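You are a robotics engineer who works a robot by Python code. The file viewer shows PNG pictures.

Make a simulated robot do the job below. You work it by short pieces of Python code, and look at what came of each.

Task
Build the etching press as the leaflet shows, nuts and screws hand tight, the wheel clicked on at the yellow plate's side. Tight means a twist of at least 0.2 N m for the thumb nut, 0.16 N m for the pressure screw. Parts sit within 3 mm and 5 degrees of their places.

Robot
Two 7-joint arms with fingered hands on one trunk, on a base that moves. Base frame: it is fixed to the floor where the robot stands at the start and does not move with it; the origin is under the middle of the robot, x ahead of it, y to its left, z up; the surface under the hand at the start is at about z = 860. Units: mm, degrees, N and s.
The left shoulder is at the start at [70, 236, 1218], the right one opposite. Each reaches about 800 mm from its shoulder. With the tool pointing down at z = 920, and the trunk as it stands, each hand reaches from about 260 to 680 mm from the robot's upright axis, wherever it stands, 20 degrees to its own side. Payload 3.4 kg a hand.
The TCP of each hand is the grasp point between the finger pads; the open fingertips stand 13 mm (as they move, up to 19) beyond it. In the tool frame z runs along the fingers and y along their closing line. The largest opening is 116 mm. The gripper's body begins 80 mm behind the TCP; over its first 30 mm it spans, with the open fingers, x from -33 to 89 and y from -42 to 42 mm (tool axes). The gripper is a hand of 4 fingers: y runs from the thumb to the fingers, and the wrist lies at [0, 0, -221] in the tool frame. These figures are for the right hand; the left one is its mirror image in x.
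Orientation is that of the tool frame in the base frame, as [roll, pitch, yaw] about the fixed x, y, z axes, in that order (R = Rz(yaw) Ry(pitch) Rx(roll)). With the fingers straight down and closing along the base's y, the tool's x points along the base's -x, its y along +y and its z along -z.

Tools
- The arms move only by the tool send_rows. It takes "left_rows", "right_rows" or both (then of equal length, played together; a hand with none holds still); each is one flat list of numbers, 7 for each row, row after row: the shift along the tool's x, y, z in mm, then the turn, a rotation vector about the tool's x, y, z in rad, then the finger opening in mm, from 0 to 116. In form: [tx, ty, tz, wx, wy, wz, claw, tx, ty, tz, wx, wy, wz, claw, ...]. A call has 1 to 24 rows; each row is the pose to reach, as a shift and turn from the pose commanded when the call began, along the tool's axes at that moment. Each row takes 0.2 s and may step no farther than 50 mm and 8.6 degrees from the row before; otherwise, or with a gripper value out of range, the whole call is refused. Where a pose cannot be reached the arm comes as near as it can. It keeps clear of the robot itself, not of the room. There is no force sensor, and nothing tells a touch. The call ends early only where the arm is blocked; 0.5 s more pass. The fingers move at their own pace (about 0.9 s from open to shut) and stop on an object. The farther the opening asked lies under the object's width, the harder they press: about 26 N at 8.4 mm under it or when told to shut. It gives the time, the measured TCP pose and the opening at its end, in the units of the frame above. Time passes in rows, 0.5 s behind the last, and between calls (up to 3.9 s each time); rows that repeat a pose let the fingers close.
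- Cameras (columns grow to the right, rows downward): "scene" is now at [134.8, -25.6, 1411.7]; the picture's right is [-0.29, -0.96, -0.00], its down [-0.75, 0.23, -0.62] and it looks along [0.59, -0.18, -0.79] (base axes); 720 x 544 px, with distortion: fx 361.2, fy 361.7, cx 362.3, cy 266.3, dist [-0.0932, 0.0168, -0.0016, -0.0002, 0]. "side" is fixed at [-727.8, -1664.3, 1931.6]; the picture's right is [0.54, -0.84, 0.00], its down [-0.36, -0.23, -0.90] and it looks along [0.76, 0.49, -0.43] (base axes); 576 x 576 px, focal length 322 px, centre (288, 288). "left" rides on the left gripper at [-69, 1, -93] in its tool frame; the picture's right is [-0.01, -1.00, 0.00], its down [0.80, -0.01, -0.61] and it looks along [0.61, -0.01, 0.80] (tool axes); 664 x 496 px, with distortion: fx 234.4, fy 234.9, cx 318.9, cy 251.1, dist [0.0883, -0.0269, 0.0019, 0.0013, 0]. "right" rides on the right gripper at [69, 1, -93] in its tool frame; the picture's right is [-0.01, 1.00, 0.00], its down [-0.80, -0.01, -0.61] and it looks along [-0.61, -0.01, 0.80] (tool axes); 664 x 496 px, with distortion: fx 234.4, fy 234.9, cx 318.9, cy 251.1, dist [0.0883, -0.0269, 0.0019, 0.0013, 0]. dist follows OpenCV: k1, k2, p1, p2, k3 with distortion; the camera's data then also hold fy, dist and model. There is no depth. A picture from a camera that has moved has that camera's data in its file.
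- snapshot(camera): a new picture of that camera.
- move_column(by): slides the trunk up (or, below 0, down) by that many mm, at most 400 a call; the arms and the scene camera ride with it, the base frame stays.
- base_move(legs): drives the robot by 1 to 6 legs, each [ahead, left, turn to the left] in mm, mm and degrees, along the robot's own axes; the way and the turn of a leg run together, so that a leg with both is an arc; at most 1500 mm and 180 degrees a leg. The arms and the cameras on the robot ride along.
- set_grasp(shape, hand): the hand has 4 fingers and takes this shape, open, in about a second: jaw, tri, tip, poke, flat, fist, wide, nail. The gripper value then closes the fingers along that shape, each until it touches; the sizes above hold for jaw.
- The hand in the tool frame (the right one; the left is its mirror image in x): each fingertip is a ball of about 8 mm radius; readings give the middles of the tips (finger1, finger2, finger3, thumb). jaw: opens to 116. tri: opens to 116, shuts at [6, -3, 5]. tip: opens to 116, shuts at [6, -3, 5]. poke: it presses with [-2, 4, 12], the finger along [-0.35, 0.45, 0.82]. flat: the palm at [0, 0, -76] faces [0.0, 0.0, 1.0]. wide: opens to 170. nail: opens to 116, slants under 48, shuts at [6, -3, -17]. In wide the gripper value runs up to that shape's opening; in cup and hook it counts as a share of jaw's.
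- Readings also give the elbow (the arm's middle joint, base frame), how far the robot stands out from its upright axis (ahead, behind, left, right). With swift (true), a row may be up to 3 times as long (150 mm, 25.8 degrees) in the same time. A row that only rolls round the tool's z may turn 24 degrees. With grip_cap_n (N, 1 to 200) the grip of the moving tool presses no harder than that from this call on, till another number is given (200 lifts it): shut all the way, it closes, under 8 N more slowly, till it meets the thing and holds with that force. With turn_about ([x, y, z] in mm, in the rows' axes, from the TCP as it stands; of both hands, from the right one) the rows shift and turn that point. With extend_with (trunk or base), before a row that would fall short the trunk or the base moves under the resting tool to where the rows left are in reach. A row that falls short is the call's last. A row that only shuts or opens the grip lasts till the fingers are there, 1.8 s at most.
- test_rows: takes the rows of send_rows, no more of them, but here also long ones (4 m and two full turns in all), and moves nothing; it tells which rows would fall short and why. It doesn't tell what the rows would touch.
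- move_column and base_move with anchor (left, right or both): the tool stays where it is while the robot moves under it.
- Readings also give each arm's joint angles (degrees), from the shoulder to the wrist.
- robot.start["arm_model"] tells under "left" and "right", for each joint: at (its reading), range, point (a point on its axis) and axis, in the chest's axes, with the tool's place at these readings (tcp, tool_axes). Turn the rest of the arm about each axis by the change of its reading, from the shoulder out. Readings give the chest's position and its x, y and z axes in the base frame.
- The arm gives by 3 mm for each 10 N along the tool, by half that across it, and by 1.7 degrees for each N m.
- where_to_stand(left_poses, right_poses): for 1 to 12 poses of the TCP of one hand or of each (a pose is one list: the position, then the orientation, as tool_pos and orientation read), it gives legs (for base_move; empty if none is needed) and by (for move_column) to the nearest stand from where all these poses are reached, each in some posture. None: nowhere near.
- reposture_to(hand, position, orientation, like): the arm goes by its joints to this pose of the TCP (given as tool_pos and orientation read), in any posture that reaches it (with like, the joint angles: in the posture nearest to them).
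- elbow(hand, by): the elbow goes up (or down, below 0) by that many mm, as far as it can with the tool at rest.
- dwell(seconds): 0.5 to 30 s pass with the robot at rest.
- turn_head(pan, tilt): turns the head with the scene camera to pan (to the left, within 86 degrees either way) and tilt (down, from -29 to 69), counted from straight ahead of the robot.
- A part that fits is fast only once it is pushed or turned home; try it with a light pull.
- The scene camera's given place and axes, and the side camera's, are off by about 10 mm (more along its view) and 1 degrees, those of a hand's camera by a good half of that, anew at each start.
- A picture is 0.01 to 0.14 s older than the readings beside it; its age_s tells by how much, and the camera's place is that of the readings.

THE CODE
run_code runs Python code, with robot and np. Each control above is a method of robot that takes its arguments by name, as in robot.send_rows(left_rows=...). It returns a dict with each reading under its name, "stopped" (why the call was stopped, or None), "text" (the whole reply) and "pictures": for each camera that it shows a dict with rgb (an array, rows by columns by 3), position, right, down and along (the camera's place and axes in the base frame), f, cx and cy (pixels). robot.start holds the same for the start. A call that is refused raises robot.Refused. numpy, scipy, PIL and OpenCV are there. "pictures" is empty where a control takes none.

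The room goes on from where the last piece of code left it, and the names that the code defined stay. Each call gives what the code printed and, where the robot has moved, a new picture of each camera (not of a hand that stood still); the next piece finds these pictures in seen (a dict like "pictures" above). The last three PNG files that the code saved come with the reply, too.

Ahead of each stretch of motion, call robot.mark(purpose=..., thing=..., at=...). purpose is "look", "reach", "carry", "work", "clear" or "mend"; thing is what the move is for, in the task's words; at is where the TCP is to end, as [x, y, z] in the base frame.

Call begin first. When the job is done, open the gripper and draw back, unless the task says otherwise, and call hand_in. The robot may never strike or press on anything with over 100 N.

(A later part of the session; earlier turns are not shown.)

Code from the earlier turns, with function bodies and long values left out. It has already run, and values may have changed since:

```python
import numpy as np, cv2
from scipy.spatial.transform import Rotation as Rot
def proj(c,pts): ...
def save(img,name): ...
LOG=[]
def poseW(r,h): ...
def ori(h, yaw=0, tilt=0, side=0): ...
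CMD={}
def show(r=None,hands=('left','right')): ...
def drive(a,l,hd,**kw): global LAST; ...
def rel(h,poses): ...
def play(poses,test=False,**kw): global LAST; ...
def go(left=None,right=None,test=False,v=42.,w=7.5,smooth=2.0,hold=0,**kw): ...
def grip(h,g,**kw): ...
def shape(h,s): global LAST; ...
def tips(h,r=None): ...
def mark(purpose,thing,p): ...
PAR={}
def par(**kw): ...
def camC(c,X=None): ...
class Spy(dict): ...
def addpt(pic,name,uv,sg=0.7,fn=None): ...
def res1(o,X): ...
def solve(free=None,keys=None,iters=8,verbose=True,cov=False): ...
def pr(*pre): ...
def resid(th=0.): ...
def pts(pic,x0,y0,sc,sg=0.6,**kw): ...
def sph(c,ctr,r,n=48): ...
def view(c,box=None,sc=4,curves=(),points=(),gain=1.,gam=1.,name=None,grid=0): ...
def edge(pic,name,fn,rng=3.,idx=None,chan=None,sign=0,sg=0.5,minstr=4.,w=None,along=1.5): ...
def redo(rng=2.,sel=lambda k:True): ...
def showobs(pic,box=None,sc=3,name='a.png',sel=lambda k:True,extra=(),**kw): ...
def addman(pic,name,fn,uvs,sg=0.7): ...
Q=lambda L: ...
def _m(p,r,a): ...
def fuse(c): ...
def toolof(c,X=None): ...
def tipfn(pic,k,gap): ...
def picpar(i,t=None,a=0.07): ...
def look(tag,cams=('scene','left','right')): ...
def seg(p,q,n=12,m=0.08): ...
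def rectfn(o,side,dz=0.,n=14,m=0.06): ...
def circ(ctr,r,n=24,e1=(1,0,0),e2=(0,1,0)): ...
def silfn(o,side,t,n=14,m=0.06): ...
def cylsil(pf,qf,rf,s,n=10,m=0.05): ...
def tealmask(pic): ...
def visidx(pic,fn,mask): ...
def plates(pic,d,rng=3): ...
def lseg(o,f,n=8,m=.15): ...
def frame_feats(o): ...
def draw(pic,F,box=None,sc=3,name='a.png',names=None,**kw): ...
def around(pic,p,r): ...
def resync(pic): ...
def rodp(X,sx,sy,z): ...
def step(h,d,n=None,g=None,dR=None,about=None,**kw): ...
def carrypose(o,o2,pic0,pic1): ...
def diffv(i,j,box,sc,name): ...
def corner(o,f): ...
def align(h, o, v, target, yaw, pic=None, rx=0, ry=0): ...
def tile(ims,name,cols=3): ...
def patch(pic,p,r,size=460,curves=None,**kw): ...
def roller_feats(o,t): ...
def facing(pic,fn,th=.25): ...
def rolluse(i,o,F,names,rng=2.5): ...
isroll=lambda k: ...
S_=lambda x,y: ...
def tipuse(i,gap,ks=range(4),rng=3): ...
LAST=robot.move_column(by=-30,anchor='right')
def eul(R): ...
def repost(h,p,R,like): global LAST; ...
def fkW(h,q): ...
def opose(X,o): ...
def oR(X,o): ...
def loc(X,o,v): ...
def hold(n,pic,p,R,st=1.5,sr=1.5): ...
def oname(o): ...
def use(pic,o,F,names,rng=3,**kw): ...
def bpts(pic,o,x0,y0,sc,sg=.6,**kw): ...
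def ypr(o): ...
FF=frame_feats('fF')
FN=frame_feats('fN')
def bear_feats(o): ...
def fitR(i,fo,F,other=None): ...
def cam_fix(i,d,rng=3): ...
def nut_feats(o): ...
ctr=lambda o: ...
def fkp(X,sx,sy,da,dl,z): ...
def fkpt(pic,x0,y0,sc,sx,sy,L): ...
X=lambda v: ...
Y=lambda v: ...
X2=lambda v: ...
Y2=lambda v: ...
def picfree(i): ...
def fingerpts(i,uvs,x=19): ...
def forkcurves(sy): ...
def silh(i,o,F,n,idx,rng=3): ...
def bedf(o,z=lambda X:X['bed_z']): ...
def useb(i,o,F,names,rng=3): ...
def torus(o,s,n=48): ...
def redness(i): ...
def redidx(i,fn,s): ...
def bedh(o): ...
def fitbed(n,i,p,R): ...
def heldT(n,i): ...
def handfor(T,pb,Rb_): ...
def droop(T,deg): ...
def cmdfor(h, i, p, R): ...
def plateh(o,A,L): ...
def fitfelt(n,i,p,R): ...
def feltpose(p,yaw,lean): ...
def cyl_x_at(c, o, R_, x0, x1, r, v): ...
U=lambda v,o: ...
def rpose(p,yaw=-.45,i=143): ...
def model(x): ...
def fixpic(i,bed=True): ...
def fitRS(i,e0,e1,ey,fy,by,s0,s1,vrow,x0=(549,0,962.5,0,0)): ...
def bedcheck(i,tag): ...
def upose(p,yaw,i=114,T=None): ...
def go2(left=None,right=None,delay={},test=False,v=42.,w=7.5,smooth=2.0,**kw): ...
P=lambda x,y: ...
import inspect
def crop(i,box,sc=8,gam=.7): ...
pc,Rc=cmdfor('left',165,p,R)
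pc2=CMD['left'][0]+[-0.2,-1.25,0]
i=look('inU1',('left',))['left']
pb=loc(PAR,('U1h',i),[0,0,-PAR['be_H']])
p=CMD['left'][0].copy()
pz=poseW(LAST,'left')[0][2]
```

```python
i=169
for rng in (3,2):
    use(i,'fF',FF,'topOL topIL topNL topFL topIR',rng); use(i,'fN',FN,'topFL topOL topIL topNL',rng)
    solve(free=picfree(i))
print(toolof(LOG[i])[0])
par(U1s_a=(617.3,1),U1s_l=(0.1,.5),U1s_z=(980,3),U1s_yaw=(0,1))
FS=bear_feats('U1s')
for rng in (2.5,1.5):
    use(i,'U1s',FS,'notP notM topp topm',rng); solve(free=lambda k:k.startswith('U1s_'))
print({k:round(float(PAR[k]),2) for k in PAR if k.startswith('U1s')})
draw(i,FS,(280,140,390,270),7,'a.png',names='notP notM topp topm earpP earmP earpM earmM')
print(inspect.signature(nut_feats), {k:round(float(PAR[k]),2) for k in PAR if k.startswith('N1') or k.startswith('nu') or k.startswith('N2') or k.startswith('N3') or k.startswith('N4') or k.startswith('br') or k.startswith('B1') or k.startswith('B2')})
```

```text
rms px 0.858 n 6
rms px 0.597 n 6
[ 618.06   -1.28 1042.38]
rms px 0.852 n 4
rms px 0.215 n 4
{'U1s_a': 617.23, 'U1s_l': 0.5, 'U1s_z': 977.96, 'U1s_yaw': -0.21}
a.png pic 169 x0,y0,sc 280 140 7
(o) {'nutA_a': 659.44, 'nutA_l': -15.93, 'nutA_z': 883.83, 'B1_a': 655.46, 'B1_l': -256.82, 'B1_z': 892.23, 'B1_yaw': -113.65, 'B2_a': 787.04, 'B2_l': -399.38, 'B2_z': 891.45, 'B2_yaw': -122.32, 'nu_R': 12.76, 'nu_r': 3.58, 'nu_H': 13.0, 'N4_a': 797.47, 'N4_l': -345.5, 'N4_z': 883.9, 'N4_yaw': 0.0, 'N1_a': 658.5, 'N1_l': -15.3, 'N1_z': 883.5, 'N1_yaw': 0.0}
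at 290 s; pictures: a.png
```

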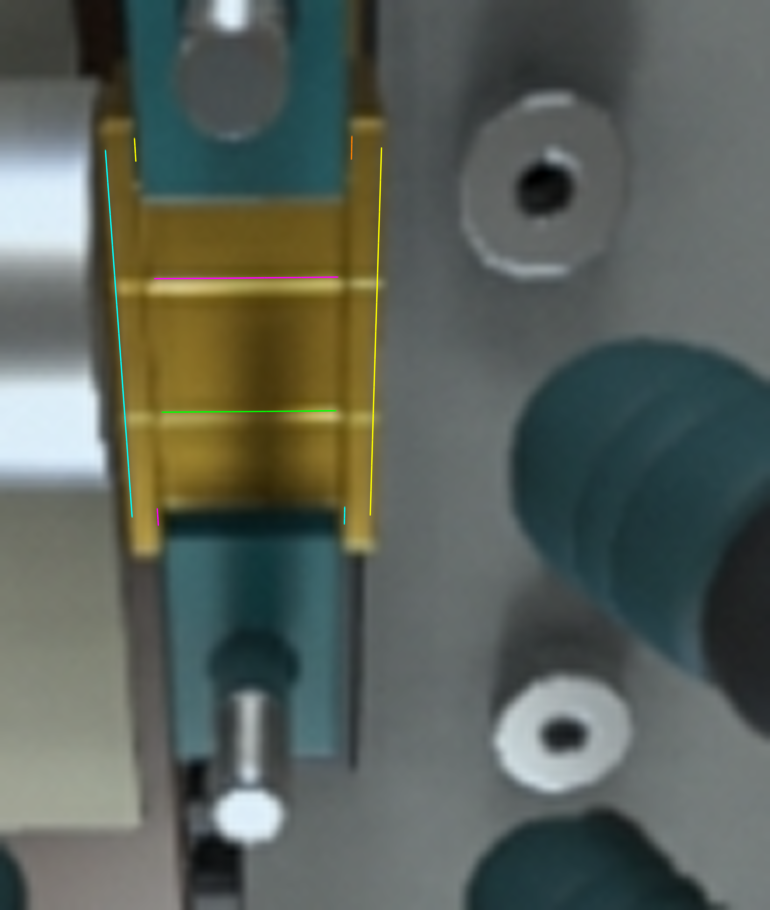

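```python
print([(i,LOG[i]['name'][0:2],LOG[i]['tag']) for i in range(len(LOG))])
view(163,(420,0,664,496),3,name='a.png',gam=.7);
```

```text
[(0, 'sc', 'start'), (1, 'ri', 'start'), (2, 'le', 'start'), (3, 'si', 'start'), (4, 'sc', 'stand1'), (5, 'ri', 'stand1'), (6, 'le', 'stand1'), (7, 'si', 'stand1'), (8, 'sc', 'overframe'), (9, 'ri', 'overframe'), (10, 'le', 'overframe'), (11, 'si', 'overframe'), (12, 'le', 'atframeA'), (13, 'le', 'gripA'), (14, 'sc', 'hoverA'), (15, 'le', 'hoverA'), (16, 'ri', 'hoverA'), (17, 'sc', 'hoverA2'), (18, 'le', 'hoverA2'), (19, 'ri', 'hoverA2'), (20, 'le', 'insA1'), (21, 'sc', 'insA1'), (22, 'le', 'insA2'), (23, 'sc', 'insA2'), (24, 'le', 'seatA'), (25, 'le', 'atframeB'), (26, 'sc', 'atframeB'), (27, 'sc', 'hoverB'), (28, 'le', 'hoverB'), (29, 'ri', 'hoverB'), (30, 'sc', 'hoverB2'), (31, 'le', 'hoverB2'), (32, 'ri', 'hoverB2'), (33, 'le', 'insB1'), (34, 'le', 'seatB'), (35, 'ri', 'seatB'), (36, 'le', 'downB'), (37, 'ri', 'downB'), (38, 'le', 'downB2'), (39, 'ri', 'downB2'), (40, 'sc', 'framesdone'), (41, 'le', 'framesdone'), (42, 'ri', 'framesdone'), (43, 'ri', 'overB1'), (44, 'sc', 'overB1'), (45, 'ri', 'atB1'), (46, 'ri', 'lightB1'), (47, 'ri', 'colB1'), (48, 'ri', 'gripB1'), (49, 'ri', 'liftB1'), (50, 'ri', 'repost'), (51, 'sc', 'repost'), (52, 'sc', 'hoverB1'), (53, 'le', 'hoverB1'), (54, 'ri', 'hoverB1'), (55, 'ri', 'hoverB1b'), (56, 'sc', 'hoverB1b'), (57, 'ri', 'insB1'), (58, 'ri', 'downB1'), (59, 'sc', 'downB1'), (60, 'ri', 'relB1'), (61, 'sc', 'relB1'), (62, 'sc', 'stand2'), (63, 'le', 'stand2'), (64, 'ri', 'stand2'), (65, 'ri', 'overB2'), (66, 'sc', 'overB2'), (67, 'ri', 'atB2'), (68, 'ri', 'gripB2'), (69, 'ri', 'hoverB2'), (70, 'sc', 'hoverB2'), (71, 'ri', 'hoverB2b'), (72, 'ri', 'insB2'), (73, 'ri', 'insB2b'), (74, 'ri', 'relB2'),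 (75, 'sc', 'relB2'), (76, 'ri', 'overRD'), (77, 'sc', 'overRD'), (78, 'ri', 'gripRD'), (79, 'ri', 'hoverRD'), (80, 'sc', 'hoverRD'), (81, 'ri', 'atRD'), (82, 'ri', 'liftRD'), (83, 'sc', 'liftRD2'), (84, 'ri', 'hoverRD2'), (85, 'sc', 'hoverRD2'), (86, 'ri', 'lowRD'), (87, 'ri', 'inRD'), (88, 'ri', 'relRD'), (89, 'ri', 'overW1'), (90, 'sc', 'overW1'), (91, 'ri', 'liftW1'), (92, 'ri', 'hoverW1'), (93, 'sc', 'hoverW1'), (94, 'ri', 'inW1'), (95, 'ri', 'relW1'), (96, 'ri', 'overW2'), (97, 'sc', 'overW2'), (98, 'ri', 'hoverW2'), (99, 'ri', 'inW2'), (100, 'ri', 'doneW'), (101, 'sc', 'doneW'), (102, 'le', 'doneW'), (103, 'le', 'overBed'), (104, 'le', 'atBed'), (105, 'le', 'gripBed'), (106, 'le', 'liftBed'), (107, 'sc', 'liftBed'), (108, 'le', 'overU2'), (109, 'le', 'liftU2'), (110, 'ri', 'preDrive'), (111, 'sc', 'preDrive'), (112, 'sc', 'stand3'), (113, 'ri', 'stand3'), (114, 'le', 'stand3'), (115, 'ri', 'overBed2'), (116, 'ri', 'dragBed'), (117, 'sc', 'dragBed'), (118, 'ri', 'overBed3'), (119, 'ri', 'gripBed3'), (120, 'ri', 'liftBed3'), (121, 'sc', 'liftBed3'), (122, 'ri', 'liftBed4'), (123, 'ri', 'hoverBed'), (124, 'sc', 'hoverBed'), (125, 'ri', 'inBed'), (126, 'sc', 'inBed'), (127, 'ri', 'relBed'), (128, 'sc', 'relBed'), (129, 'ri', 'pushBed'), (130, 'sc', 'pushBed'), (131, 'ri', 'overFelt'), (132, 'sc', 'overFelt'), (133, 'ri', 'gripFelt'), (134, 'ri', 'liftFelt'), (135, 'ri', 'liftFelt2'), (136, 'ri', 'hoverFelt'), (137, 'sc', 'hoverFelt'), (138, 'ri', 'inFelt'), (139, 'ri', 'relFelt'), (140, 'sc', 'relFelt'), (141, 'ri', 'overRS'), (142, 'sc', 'overRS'), (143, 'ri', 'liftRS'), (144, 'ri', 'hoverRS'), (145, 'sc', 'hoverRS'), (146, 'ri', 'relRS'), (147, 'sc', 'relRS'), (148, 'ri', 'relRS2'), (149, 'ri', 'reRS'), (150, 'ri', 'reRS2'), (151, 'le', 'hoverU2'), (152, 'sc', 'hoverU2'),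 (153, 'le', 'insU2'), (154, 'ri', 'insU2r'), (155, 'sc', 'insU2r'), (156, 'le', 'insU2b'), (157, 'le', 'insU2c'), (158, 'le', 'relU2'), (159, 'ri', 'relU2'), (160, 'sc', 'relU2'), (161, 'le', 'stand4'), (162, 'sc', 'stand4'), (163, 'le', 'overU1'), (164, 'le', 'U1grip'), (165, 'le', 'hoverU1'), (166, 'sc', 'hoverU1'), (167, 'le', 'nearU1'), (168, 'le', 'inU1'), (169, 'le', 'relU1'), (170, 'sc', 'relU1')]
a.png pic 163 x0,y0,sc 420 0 3
at 290 s; pictures: a.png
```

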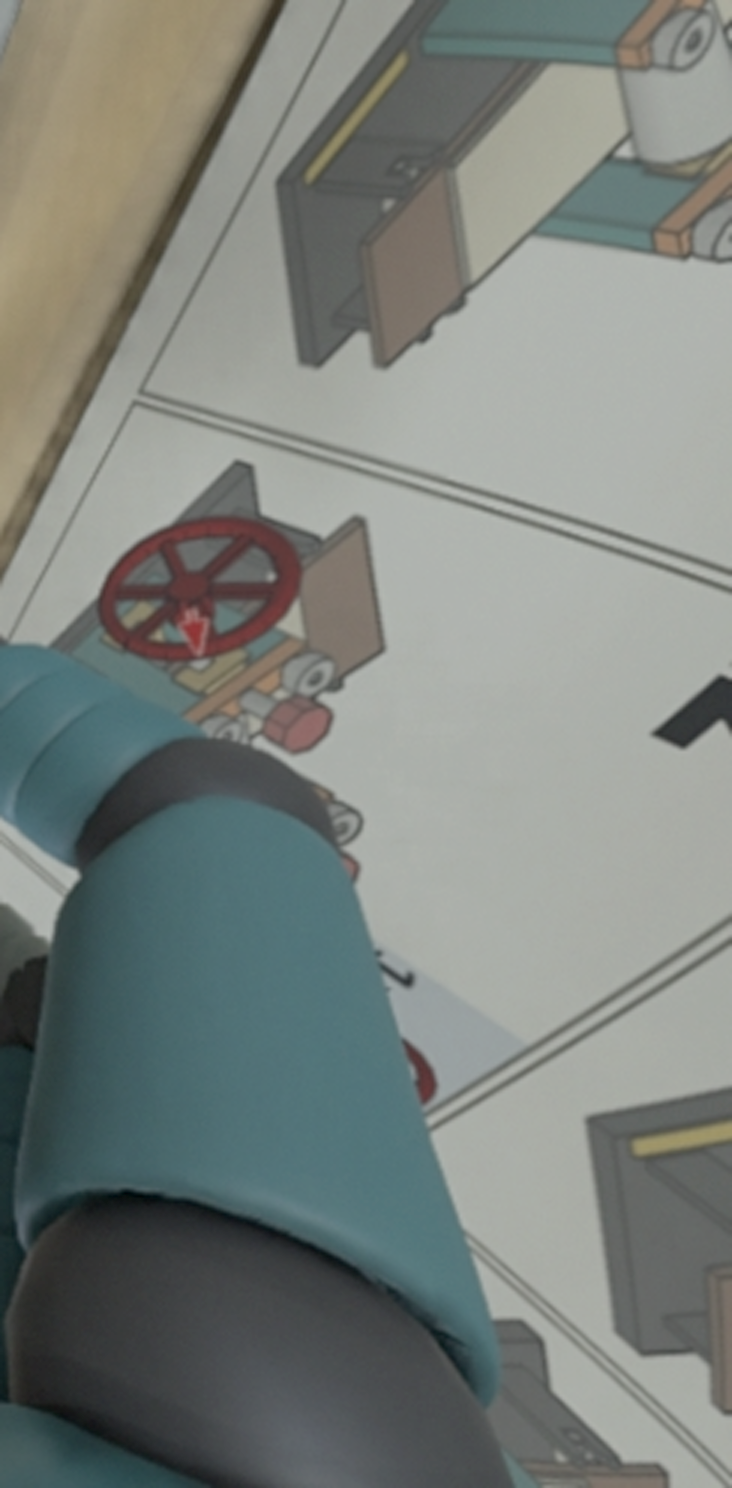

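```python
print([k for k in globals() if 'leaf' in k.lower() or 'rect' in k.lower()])
save(np.hstack([view(4,None,1.3),view(162,None,1.3)]),'a.png')
save(np.hstack([view(161,None,1.3),view(109,None,1.3)]),'b.png')
save(np.hstack([view(10,None,1.3),view(103,None,1.3)]),'c.png')
```

```text
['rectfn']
at 290 s; pictures: a.png, b.png, c.png
```

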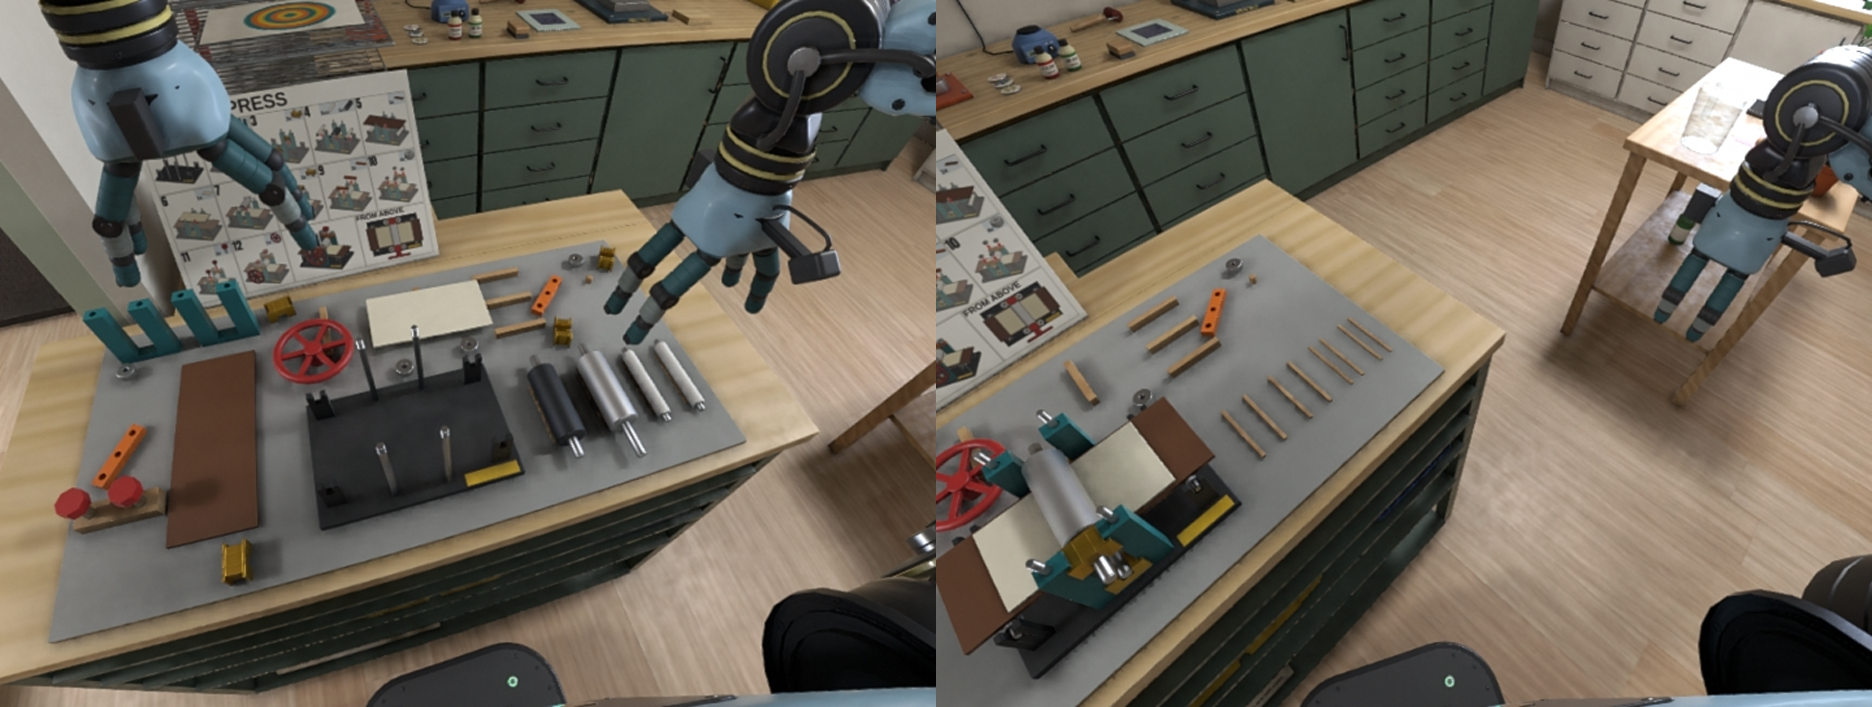

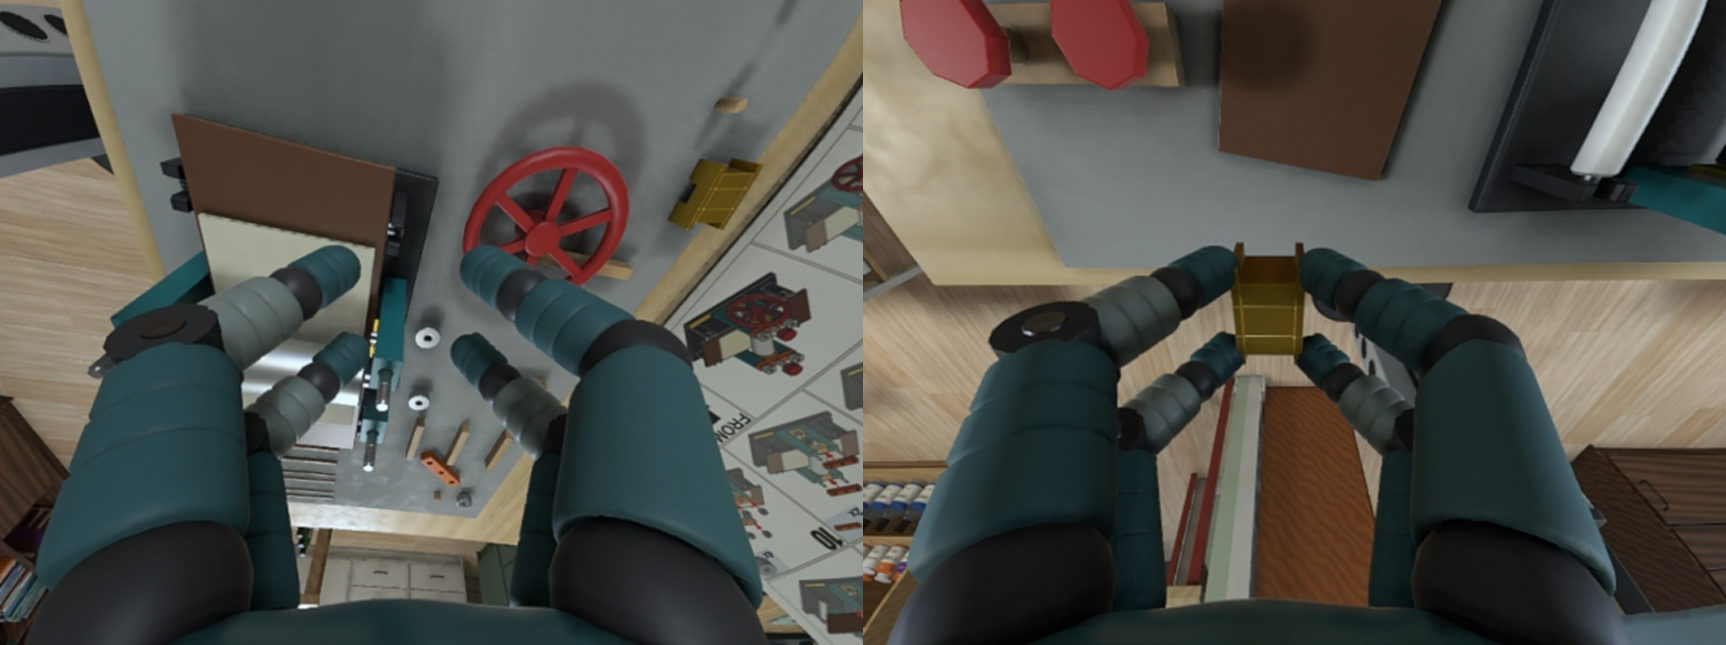

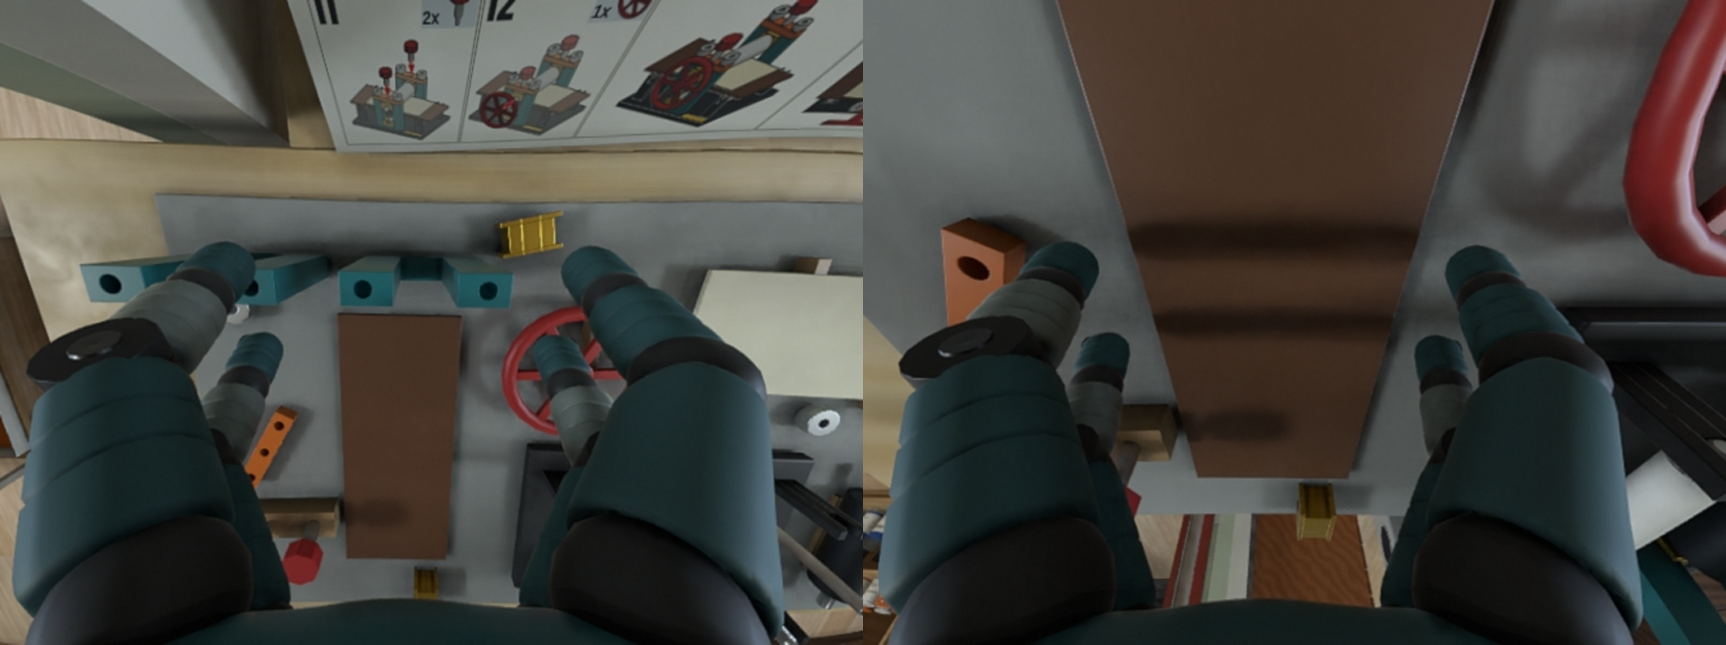

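```python
a=view(10,(250,0,664,125),4,gam=.7)
b=view(161,(520,300,664,496),4,gam=.6); b=np.ascontiguousarray(np.rot90(b))
c=view(4,(225,110,340,215),5,gam=.8)
save(a,'a.png'); 
H=max(b.shape[0],c.shape[0])
pad=lambda im,H:np.pad(im,((0,H-im.shape[0]),(0,0),(0,0)))
save(np.hstack([pad(b,H),pad(c,H)]),'b.png')
ims=[view(4,(30,350,140,420),5,gam=.7),view(4,(290,255,380,295),8,gam=.7),view(10,(180,370,280,460),4,gam=.6)]
H=max(x.shape[0] for x in ims); save(np.hstack([pad(x,H) for x in ims]),'c.png')
```

```text
at 290 s; pictures: a.png, b.png, c.png
```

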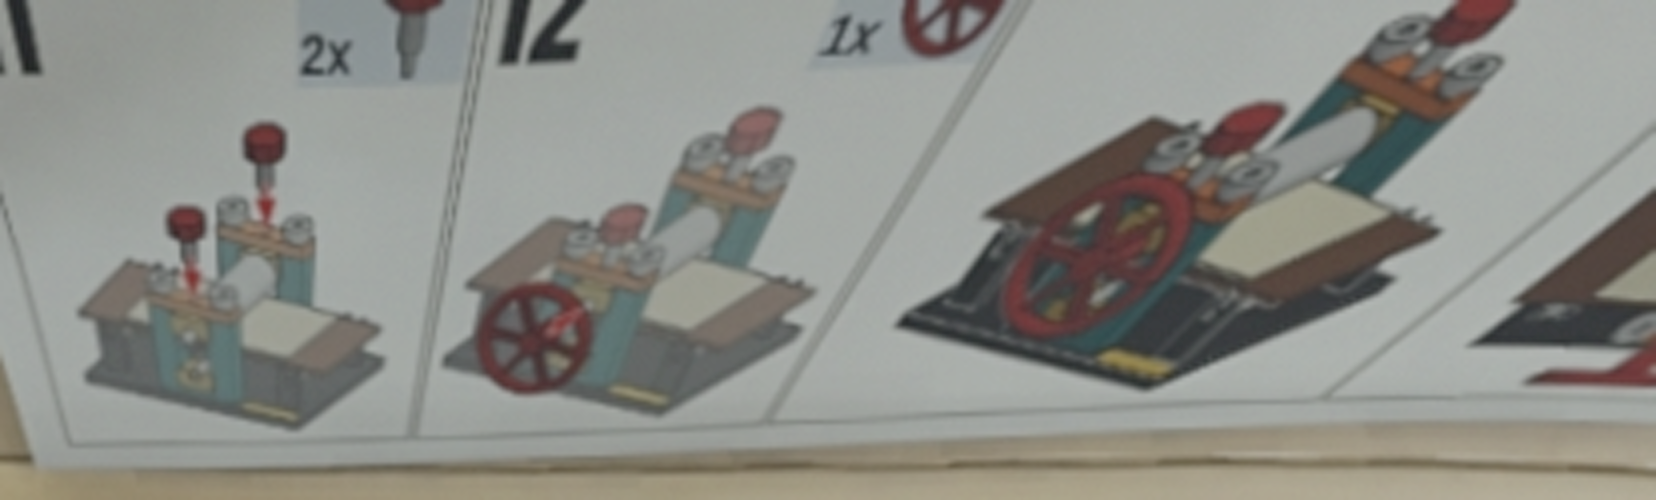

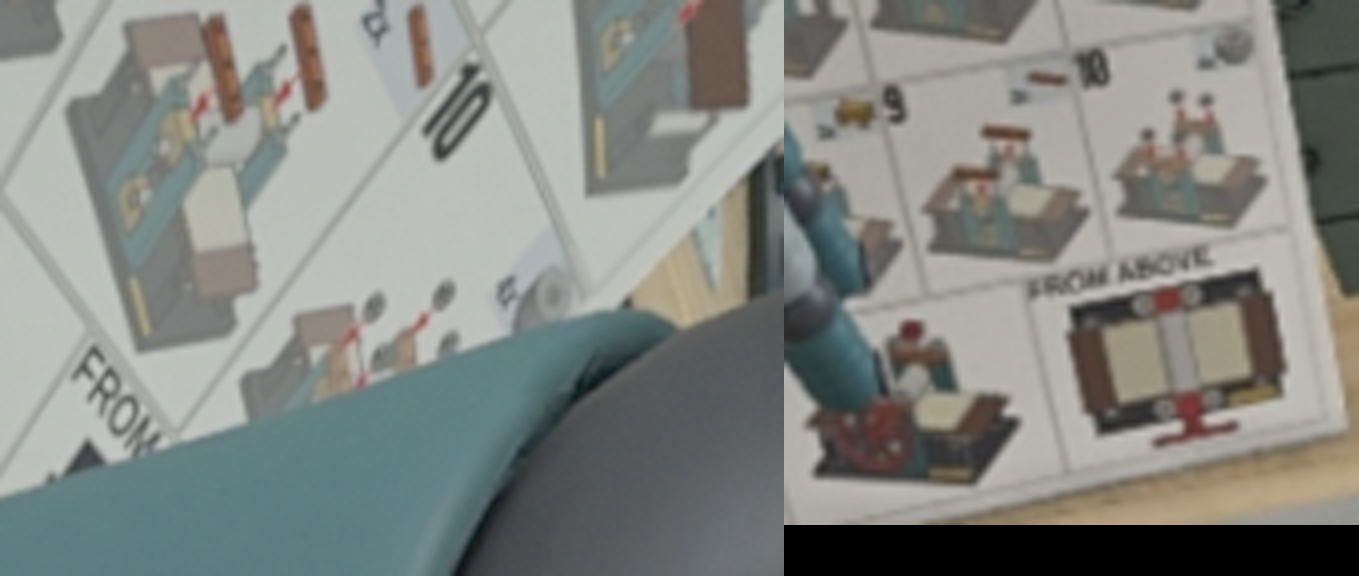

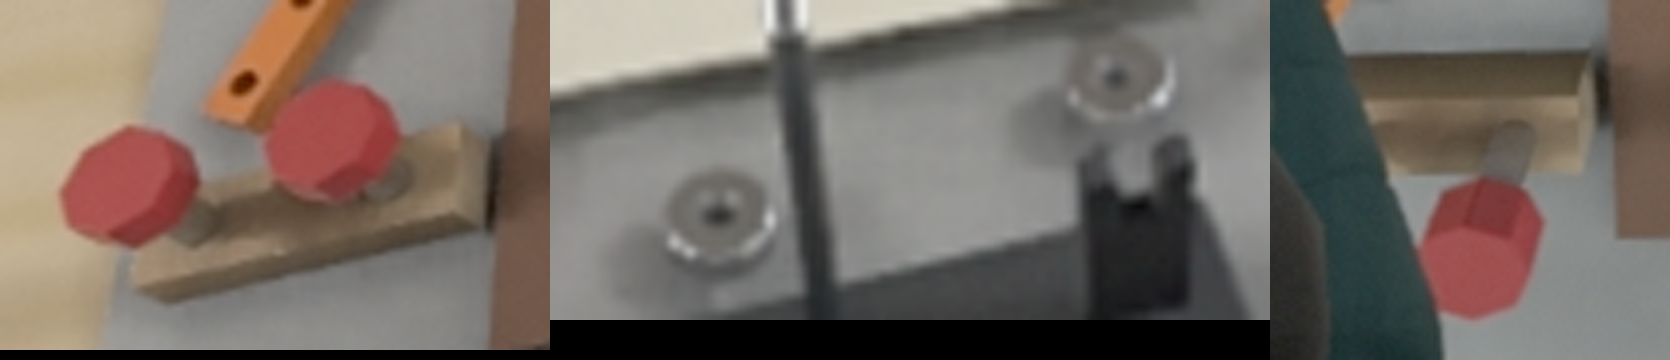

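```python
Rb=ori('left',330.6); pb=np.array([628.7,372.7,918.])
wp=[(np.array([622,90,1040.]),ori('left',280),34),(np.array([630,360,965.]),Rb,34),(pb,Rb,34,22)]
go(left=wp,test=True)
```

```text
every row is in reach
left fingertips at the last pose, as now bent (base frame): [[669.0, 203.0, 912.0], [697.0, 178.0, 912.0], [731.0, 214.0, 912.0], [702.0, 239.0, 912.0]]
at 290 s; pictures: scene, side
```

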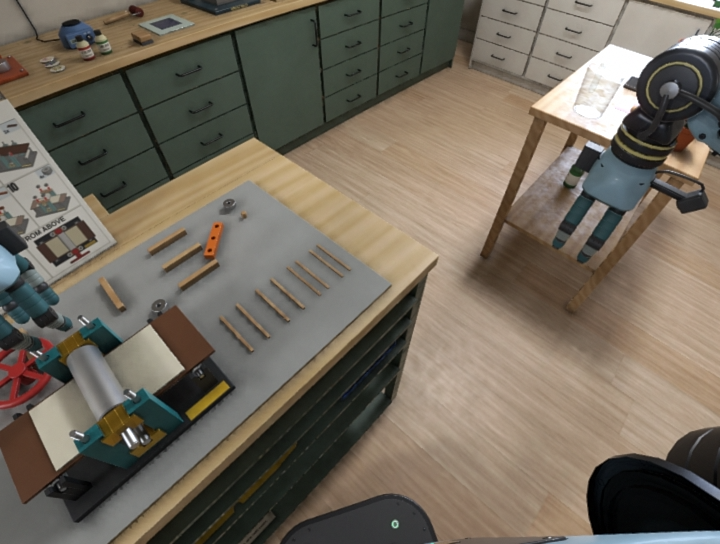

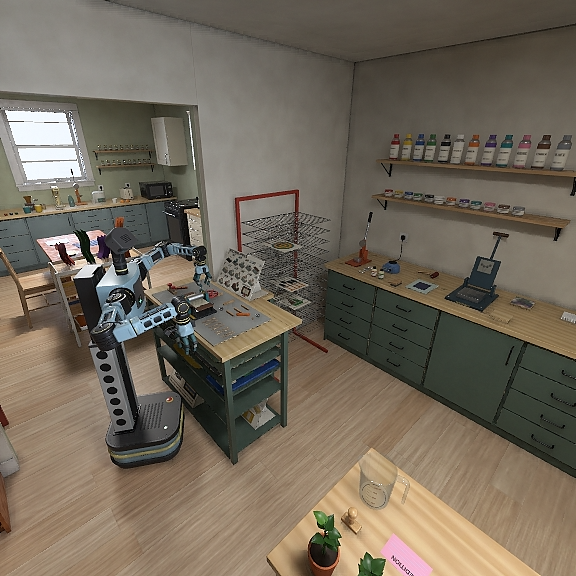

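```python
mark('reach','bridge',[628.7,372.7,883.5])
go(left=wp); show(hands=('left',))
i=look('overBrL',('left',))['left']
par(br_L=(88,2),br_T=(18,1),br_H=(13,1.5),br_h=(32.15,.3),br_r=(4.7,.5),br_m=(4.7,1))
par(BL_a=(628.7,4),BL_l=(372.7,4),BL_z=(883,2),BL_yaw=(60.6,3))
def bridge_feats(o):
    F={}
    for sx,n in((1,'p'),(-1,'m')):
        F['top'+n]=lseg(o,lambda X,sx=sx:([sx*X['br_T']/2,-X['br_L']/2,0],[sx*X['br_T']/2,X['br_L']/2,0]),20,.04)
        F['topP'+n]=lseg(o,lambda X,sx=sx:([sx*X['br_T']/2,27,0],[sx*X['br_T']/2,X['br_L']/2,0]),8,.08)
        F['topM'+n]=lseg(o,lambda X,sx=sx:([sx*X['br_T']/2,-27,0],[sx*X['br_T']/2,-X['br_L']/2,0]),5,.1)
        F['topC'+n]=lseg(o,lambda X,sx=sx:([sx*X['br_T']/2,-10,0],[sx*X['br_T']/2,10,0]),6,.05)
    for sy,n in((1,'P'),(-1,'M')):
        F['end'+n]=lseg(o,lambda X,sy=sy:([-X['br_T']/2,sy*X['br_L']/2,0],[X['br_T']/2,sy*X['br_L']/2,0]),6,.15)
        F['low'+n]=lseg(o,lambda X,sy=sy:([-X['br_T']/2,sy*X['br_L']/2,-X['br_H']],[X['br_T']/2,sy*X['br_L']/2,-X['br_H']]),6,.15)
    th=np.linspace(0,2*np.pi,17)[:-1]
    for sy,n,r in((1,'P','br_r'),(-1,'M','br_r'),(0,'C','br_m')):
        F['hole'+n]=lambda X,c,sy=sy,r=r:np.array([loc(X,o,[X[r]*np.cos(t),sy*X['br_h']+X[r]*np.sin(t),0]) for t in th])
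    return F
FBL=bridge_feats('BL')
draw(i,FBL,(220,90,420,340),4,'a.png',names='topp topm endP endM lowP holeP holeC holeM')
```

```text
left pos [627.6 371.9 917.7] z [ 0.  0. -1.] y [-0.49 -0.87 -0.  ] gap 31.9 | vs cmd [-1.1 -0.8 -0.3] [ 0.04 -0.14 -0.1 ] q [106, 116, -108, 98, -98, 87, 74]
t 293.3 stand [ 92.  -18.1 -29.9] chest z 1195.6 stopped None
overBrL {'left': 171}
a.png pic 171 x0,y0,sc 220 90 4
at 293 s; pictures: scene, left, side, a.png
```

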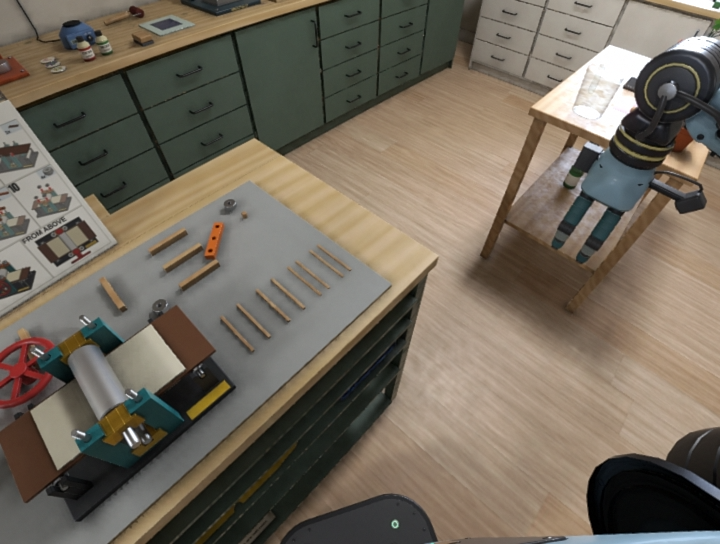

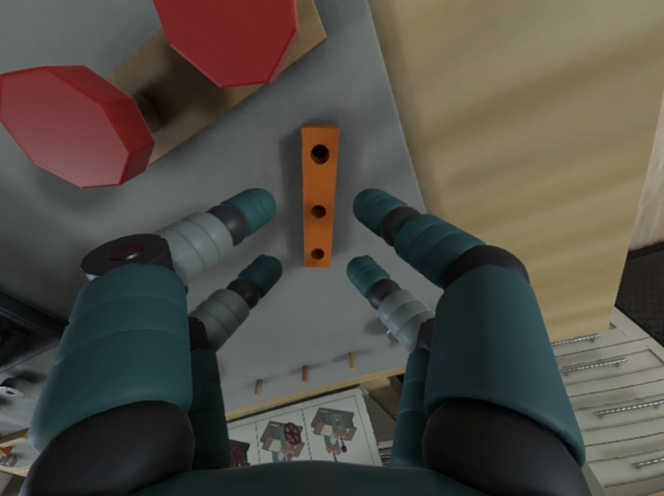

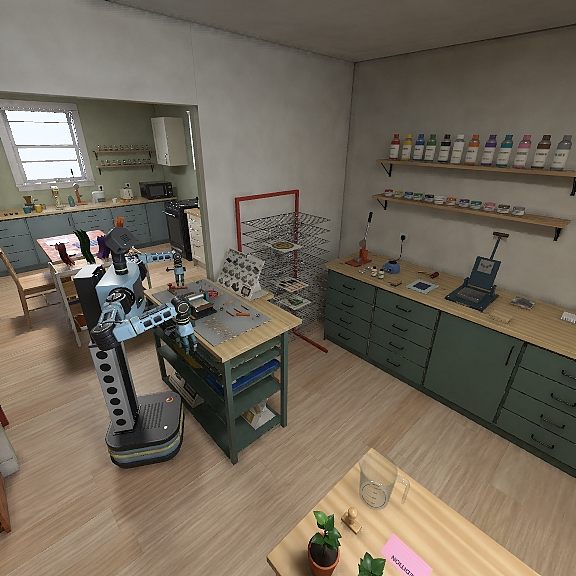

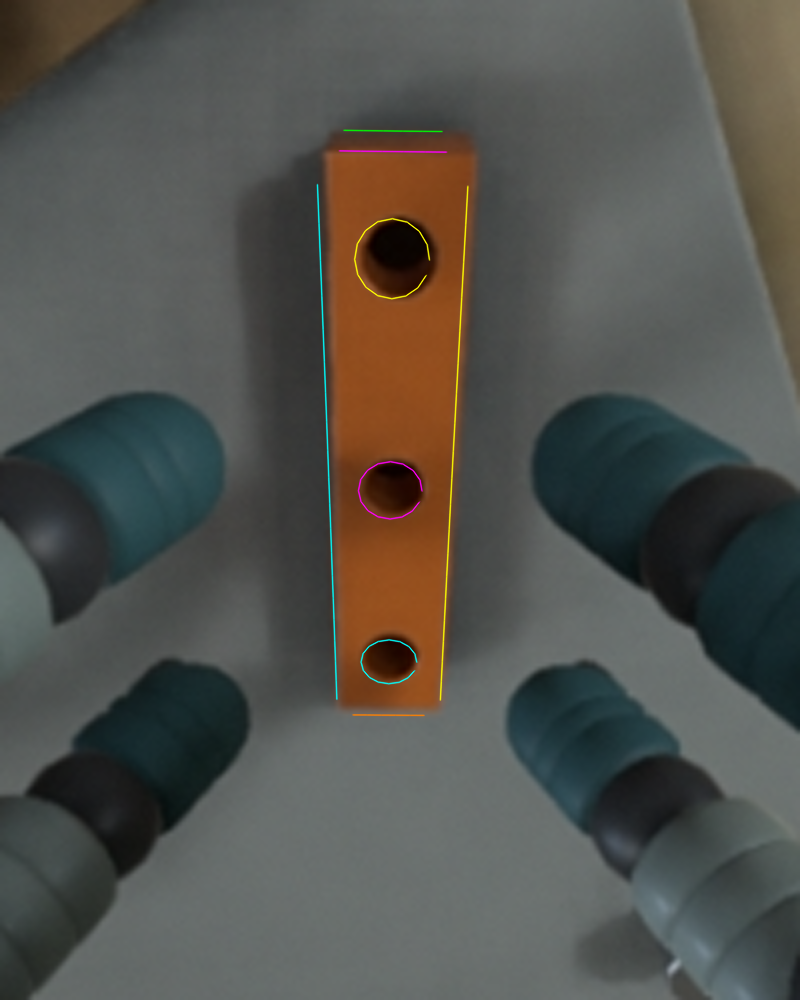

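```python
for rng in (3,1.8):
    use(171,'BL',FBL,'topp topm endP endM lowP holeP holeC holeM',rng)
    solve(free=lambda k:k.startswith('BL_') or k.startswith('br_'))
print({k:round(float(PAR[k]),2) for k in PAR if k.startswith('BL_') or k.startswith('br_')})
draw(171,FBL,(280,110,360,280),6,'a.png',names='topp topm endP endM lowP holeP holeC holeM',gam=.7)
view(171,(0,0,340,200),4,name='b.png',gam=.6)
view(109,(0,0,260,80),5,name='c.png',gam=.6);
```

```text
rms px 0.192 n 10
rms px 0.166 n 10
{'br_L': 87.67, 'br_T': 18.13, 'br_H': 12.57, 'br_h': 32.05, 'br_r': 4.6, 'br_m': 4.32, 'BL_a': 629.09, 'BL_l': 373.13, 'BL_z': 881.55, 'BL_yaw': 59.98}
a.png pic 171 x0,y0,sc 280 110 6
b.png pic 171 x0,y0,sc 0 0 4
c.png pic 109 x0,y0,sc 0 0 5
at 293 s; pictures: a.png, b.png, c.png
```

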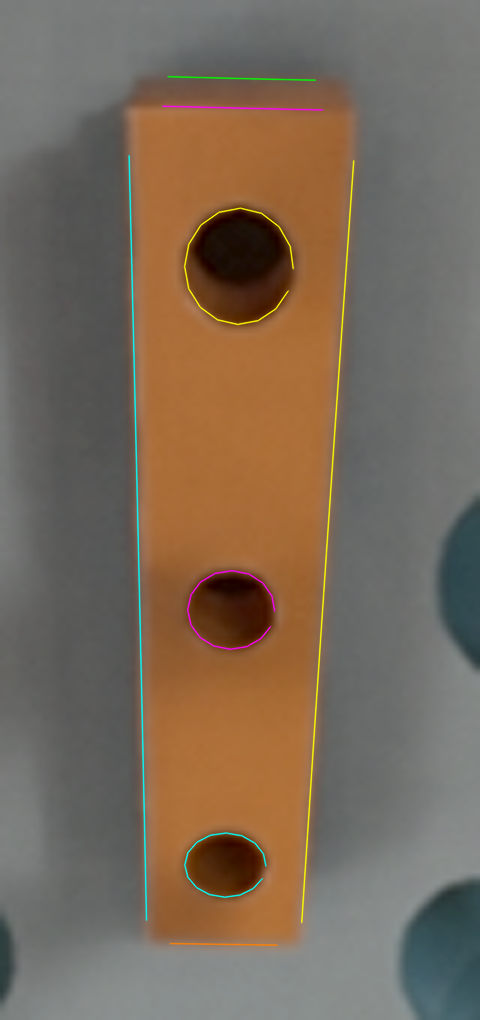

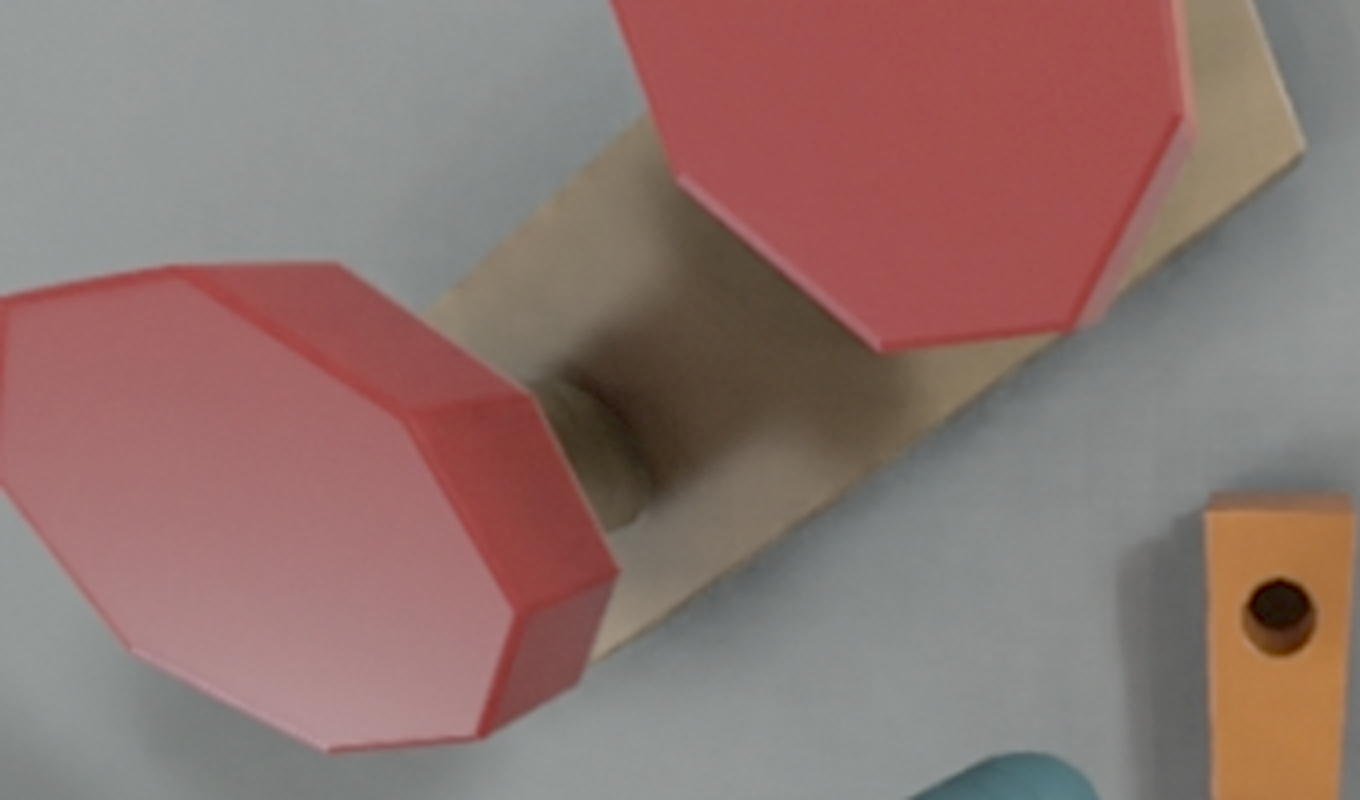

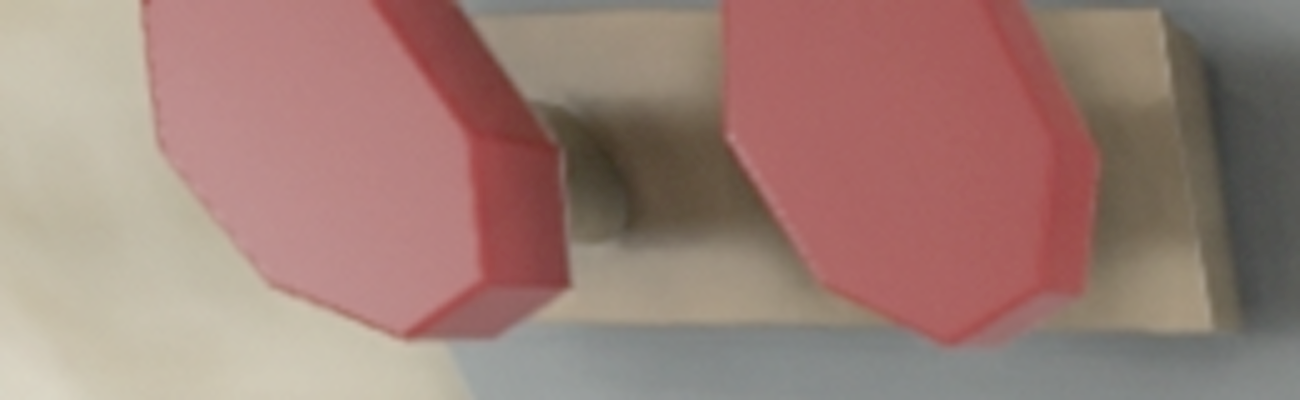

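```python
from scipy.optimize import least_squares
def P_(pts,x0,y0,sc): return np.array([[(x+.5)/sc-.5+x0,(y+.5)/sc-.5+y0] for x,y in pts])
obs=[(171,0,0,P_([(180,270),(405,415),(518,612),(485,738),(328,752),(130,650),(8,303)],0,0,4)),
(171,0,1,P_([(338,264),(530,396),(618,572),(578,682)],0,0,4)),
(171,1,0,P_([(678,180),(882,350),(1075,328),(1182,118)],0,0,4)),
(109,1,0,P_([(470,133),(483,283),(405,338),(270,286),(160,150)],0,0,5)),
(109,1,1,P_([(556,150),(570,286),(497,337)],0,0,5)),
(109,0,0,P_([(727,135),(822,283),(950,345),(1042,292),(1050,137)],0,0,5)),
(109,0,1,P_([(1098,155),(1085,293)],0,0,5))]
cams={i:camC(LOG[i]) for i in (171,109)}
def octv(a,l,z,yaw,R): 
    t=np.radians(yaw+45*np.arange(8)); return np.c_[a+R*np.cos(t),l+R*np.sin(t),np.full(8,z)]
def res(x):
    r=[]
    for i,k,b,uv in obs:
        V=proj(cams[i],octv(x[3*k],x[3*k+1],x[6]-b*x[7],x[3*k+2],x[8]))
        for q in uv: r+=list(V[np.argmin(np.linalg.norm(V-q,axis=1))]-q)
    return np.array(r)
best=None
for y0 in (0,11,22,33):
    s=least_squares(res,[550,335,y0,550,395,y0,928,16,18],loss='soft_l1')
    if best is None or s.cost<best.cost: best=s
print(best.x.round(2),np.sqrt(np.mean(best.fun**2)))
KN=best.x.copy()
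x=KN
cv=[np.vstack([octv(x[3*k],x[3*k+1],x[6]-b*x[7],x[3*k+2],x[8])]*2)[:9] for k in (0,1) for b in (0,1)]
save(np.hstack([view(4,(30,350,140,420),6,curves=cv,gam=.7),view(10,(190,380,290,450),6,curves=cv,gam=.7)]),'a.png')
```

```text
[550.46 330.81  44.93 550.78 391.11  45.02 927.26  13.85  16.8 ] 0.5561348246925304
at 293 s; pictures: a.png
```

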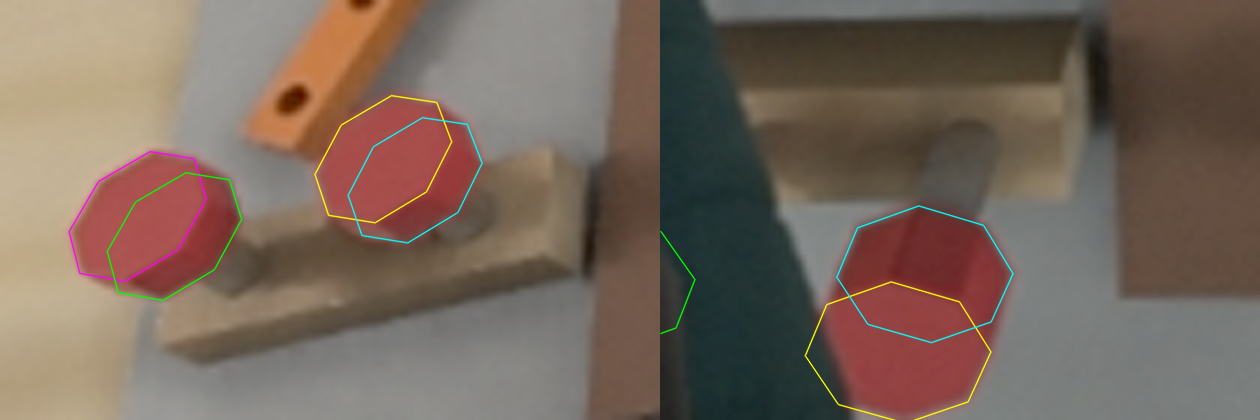

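```python
Rb=ori('left',330.0)
pc,Rc=cmdfor('left',171,[629.1,373.1,883.4],Rb); print(pc)
pc=(pc+np.array([629.1,373.1,883.4]))/2
go(left=[(pc+[0,0,14],Rc,29,20),(pc,Rc,28,12)],smooth=1.0); show(hands=('left',))
grip('left',7); show(hands=('left',)); print(tips('left'))
i=look('gripBrL',('left',))['left']
draw(i,FBL,(250,110,390,330),4,'a.png',names='topp topm endP endM lowP holeP holeC holeM',gam=.7)
```

```text
[629.96 373.93 883.22]
left pos [628.2 371.8 884. ] z [ 0.  0. -1.] y [-0.5  -0.87 -0.  ] gap 28.7 | vs cmd [-1.3 -1.7  0.7] [ 0.15 -0.18  0.17] q [106, 115, -114, 96, -98, 81, 73]
t 294.4 stand [ 92.  -18.1 -29.9] chest z 1194.2 stopped None
left pos [628.1 371.8 883.5] z [ 0.  0. -1.] y [-0.5  -0.87 -0.  ] gap 19.5 | vs cmd [-1.4 -1.7  0.2] [ 0.15 -0.18  0.17] q [106, 115, -114, 96, -98, 80, 73]
t 295.5 stand [ 92.  -18.1 -29.9] chest z 1194.1 stopped None
[[604.27 369.21 880.68]
 [636.87 350.08 880.57]
 [651.68 374.32 880.02]
 [618.38 392.24 880.32]]
gripBrL {'left': 172}
a.png pic 172 x0,y0,sc 250 110 4
at 295 s; pictures: scene, left, side, a.png
```

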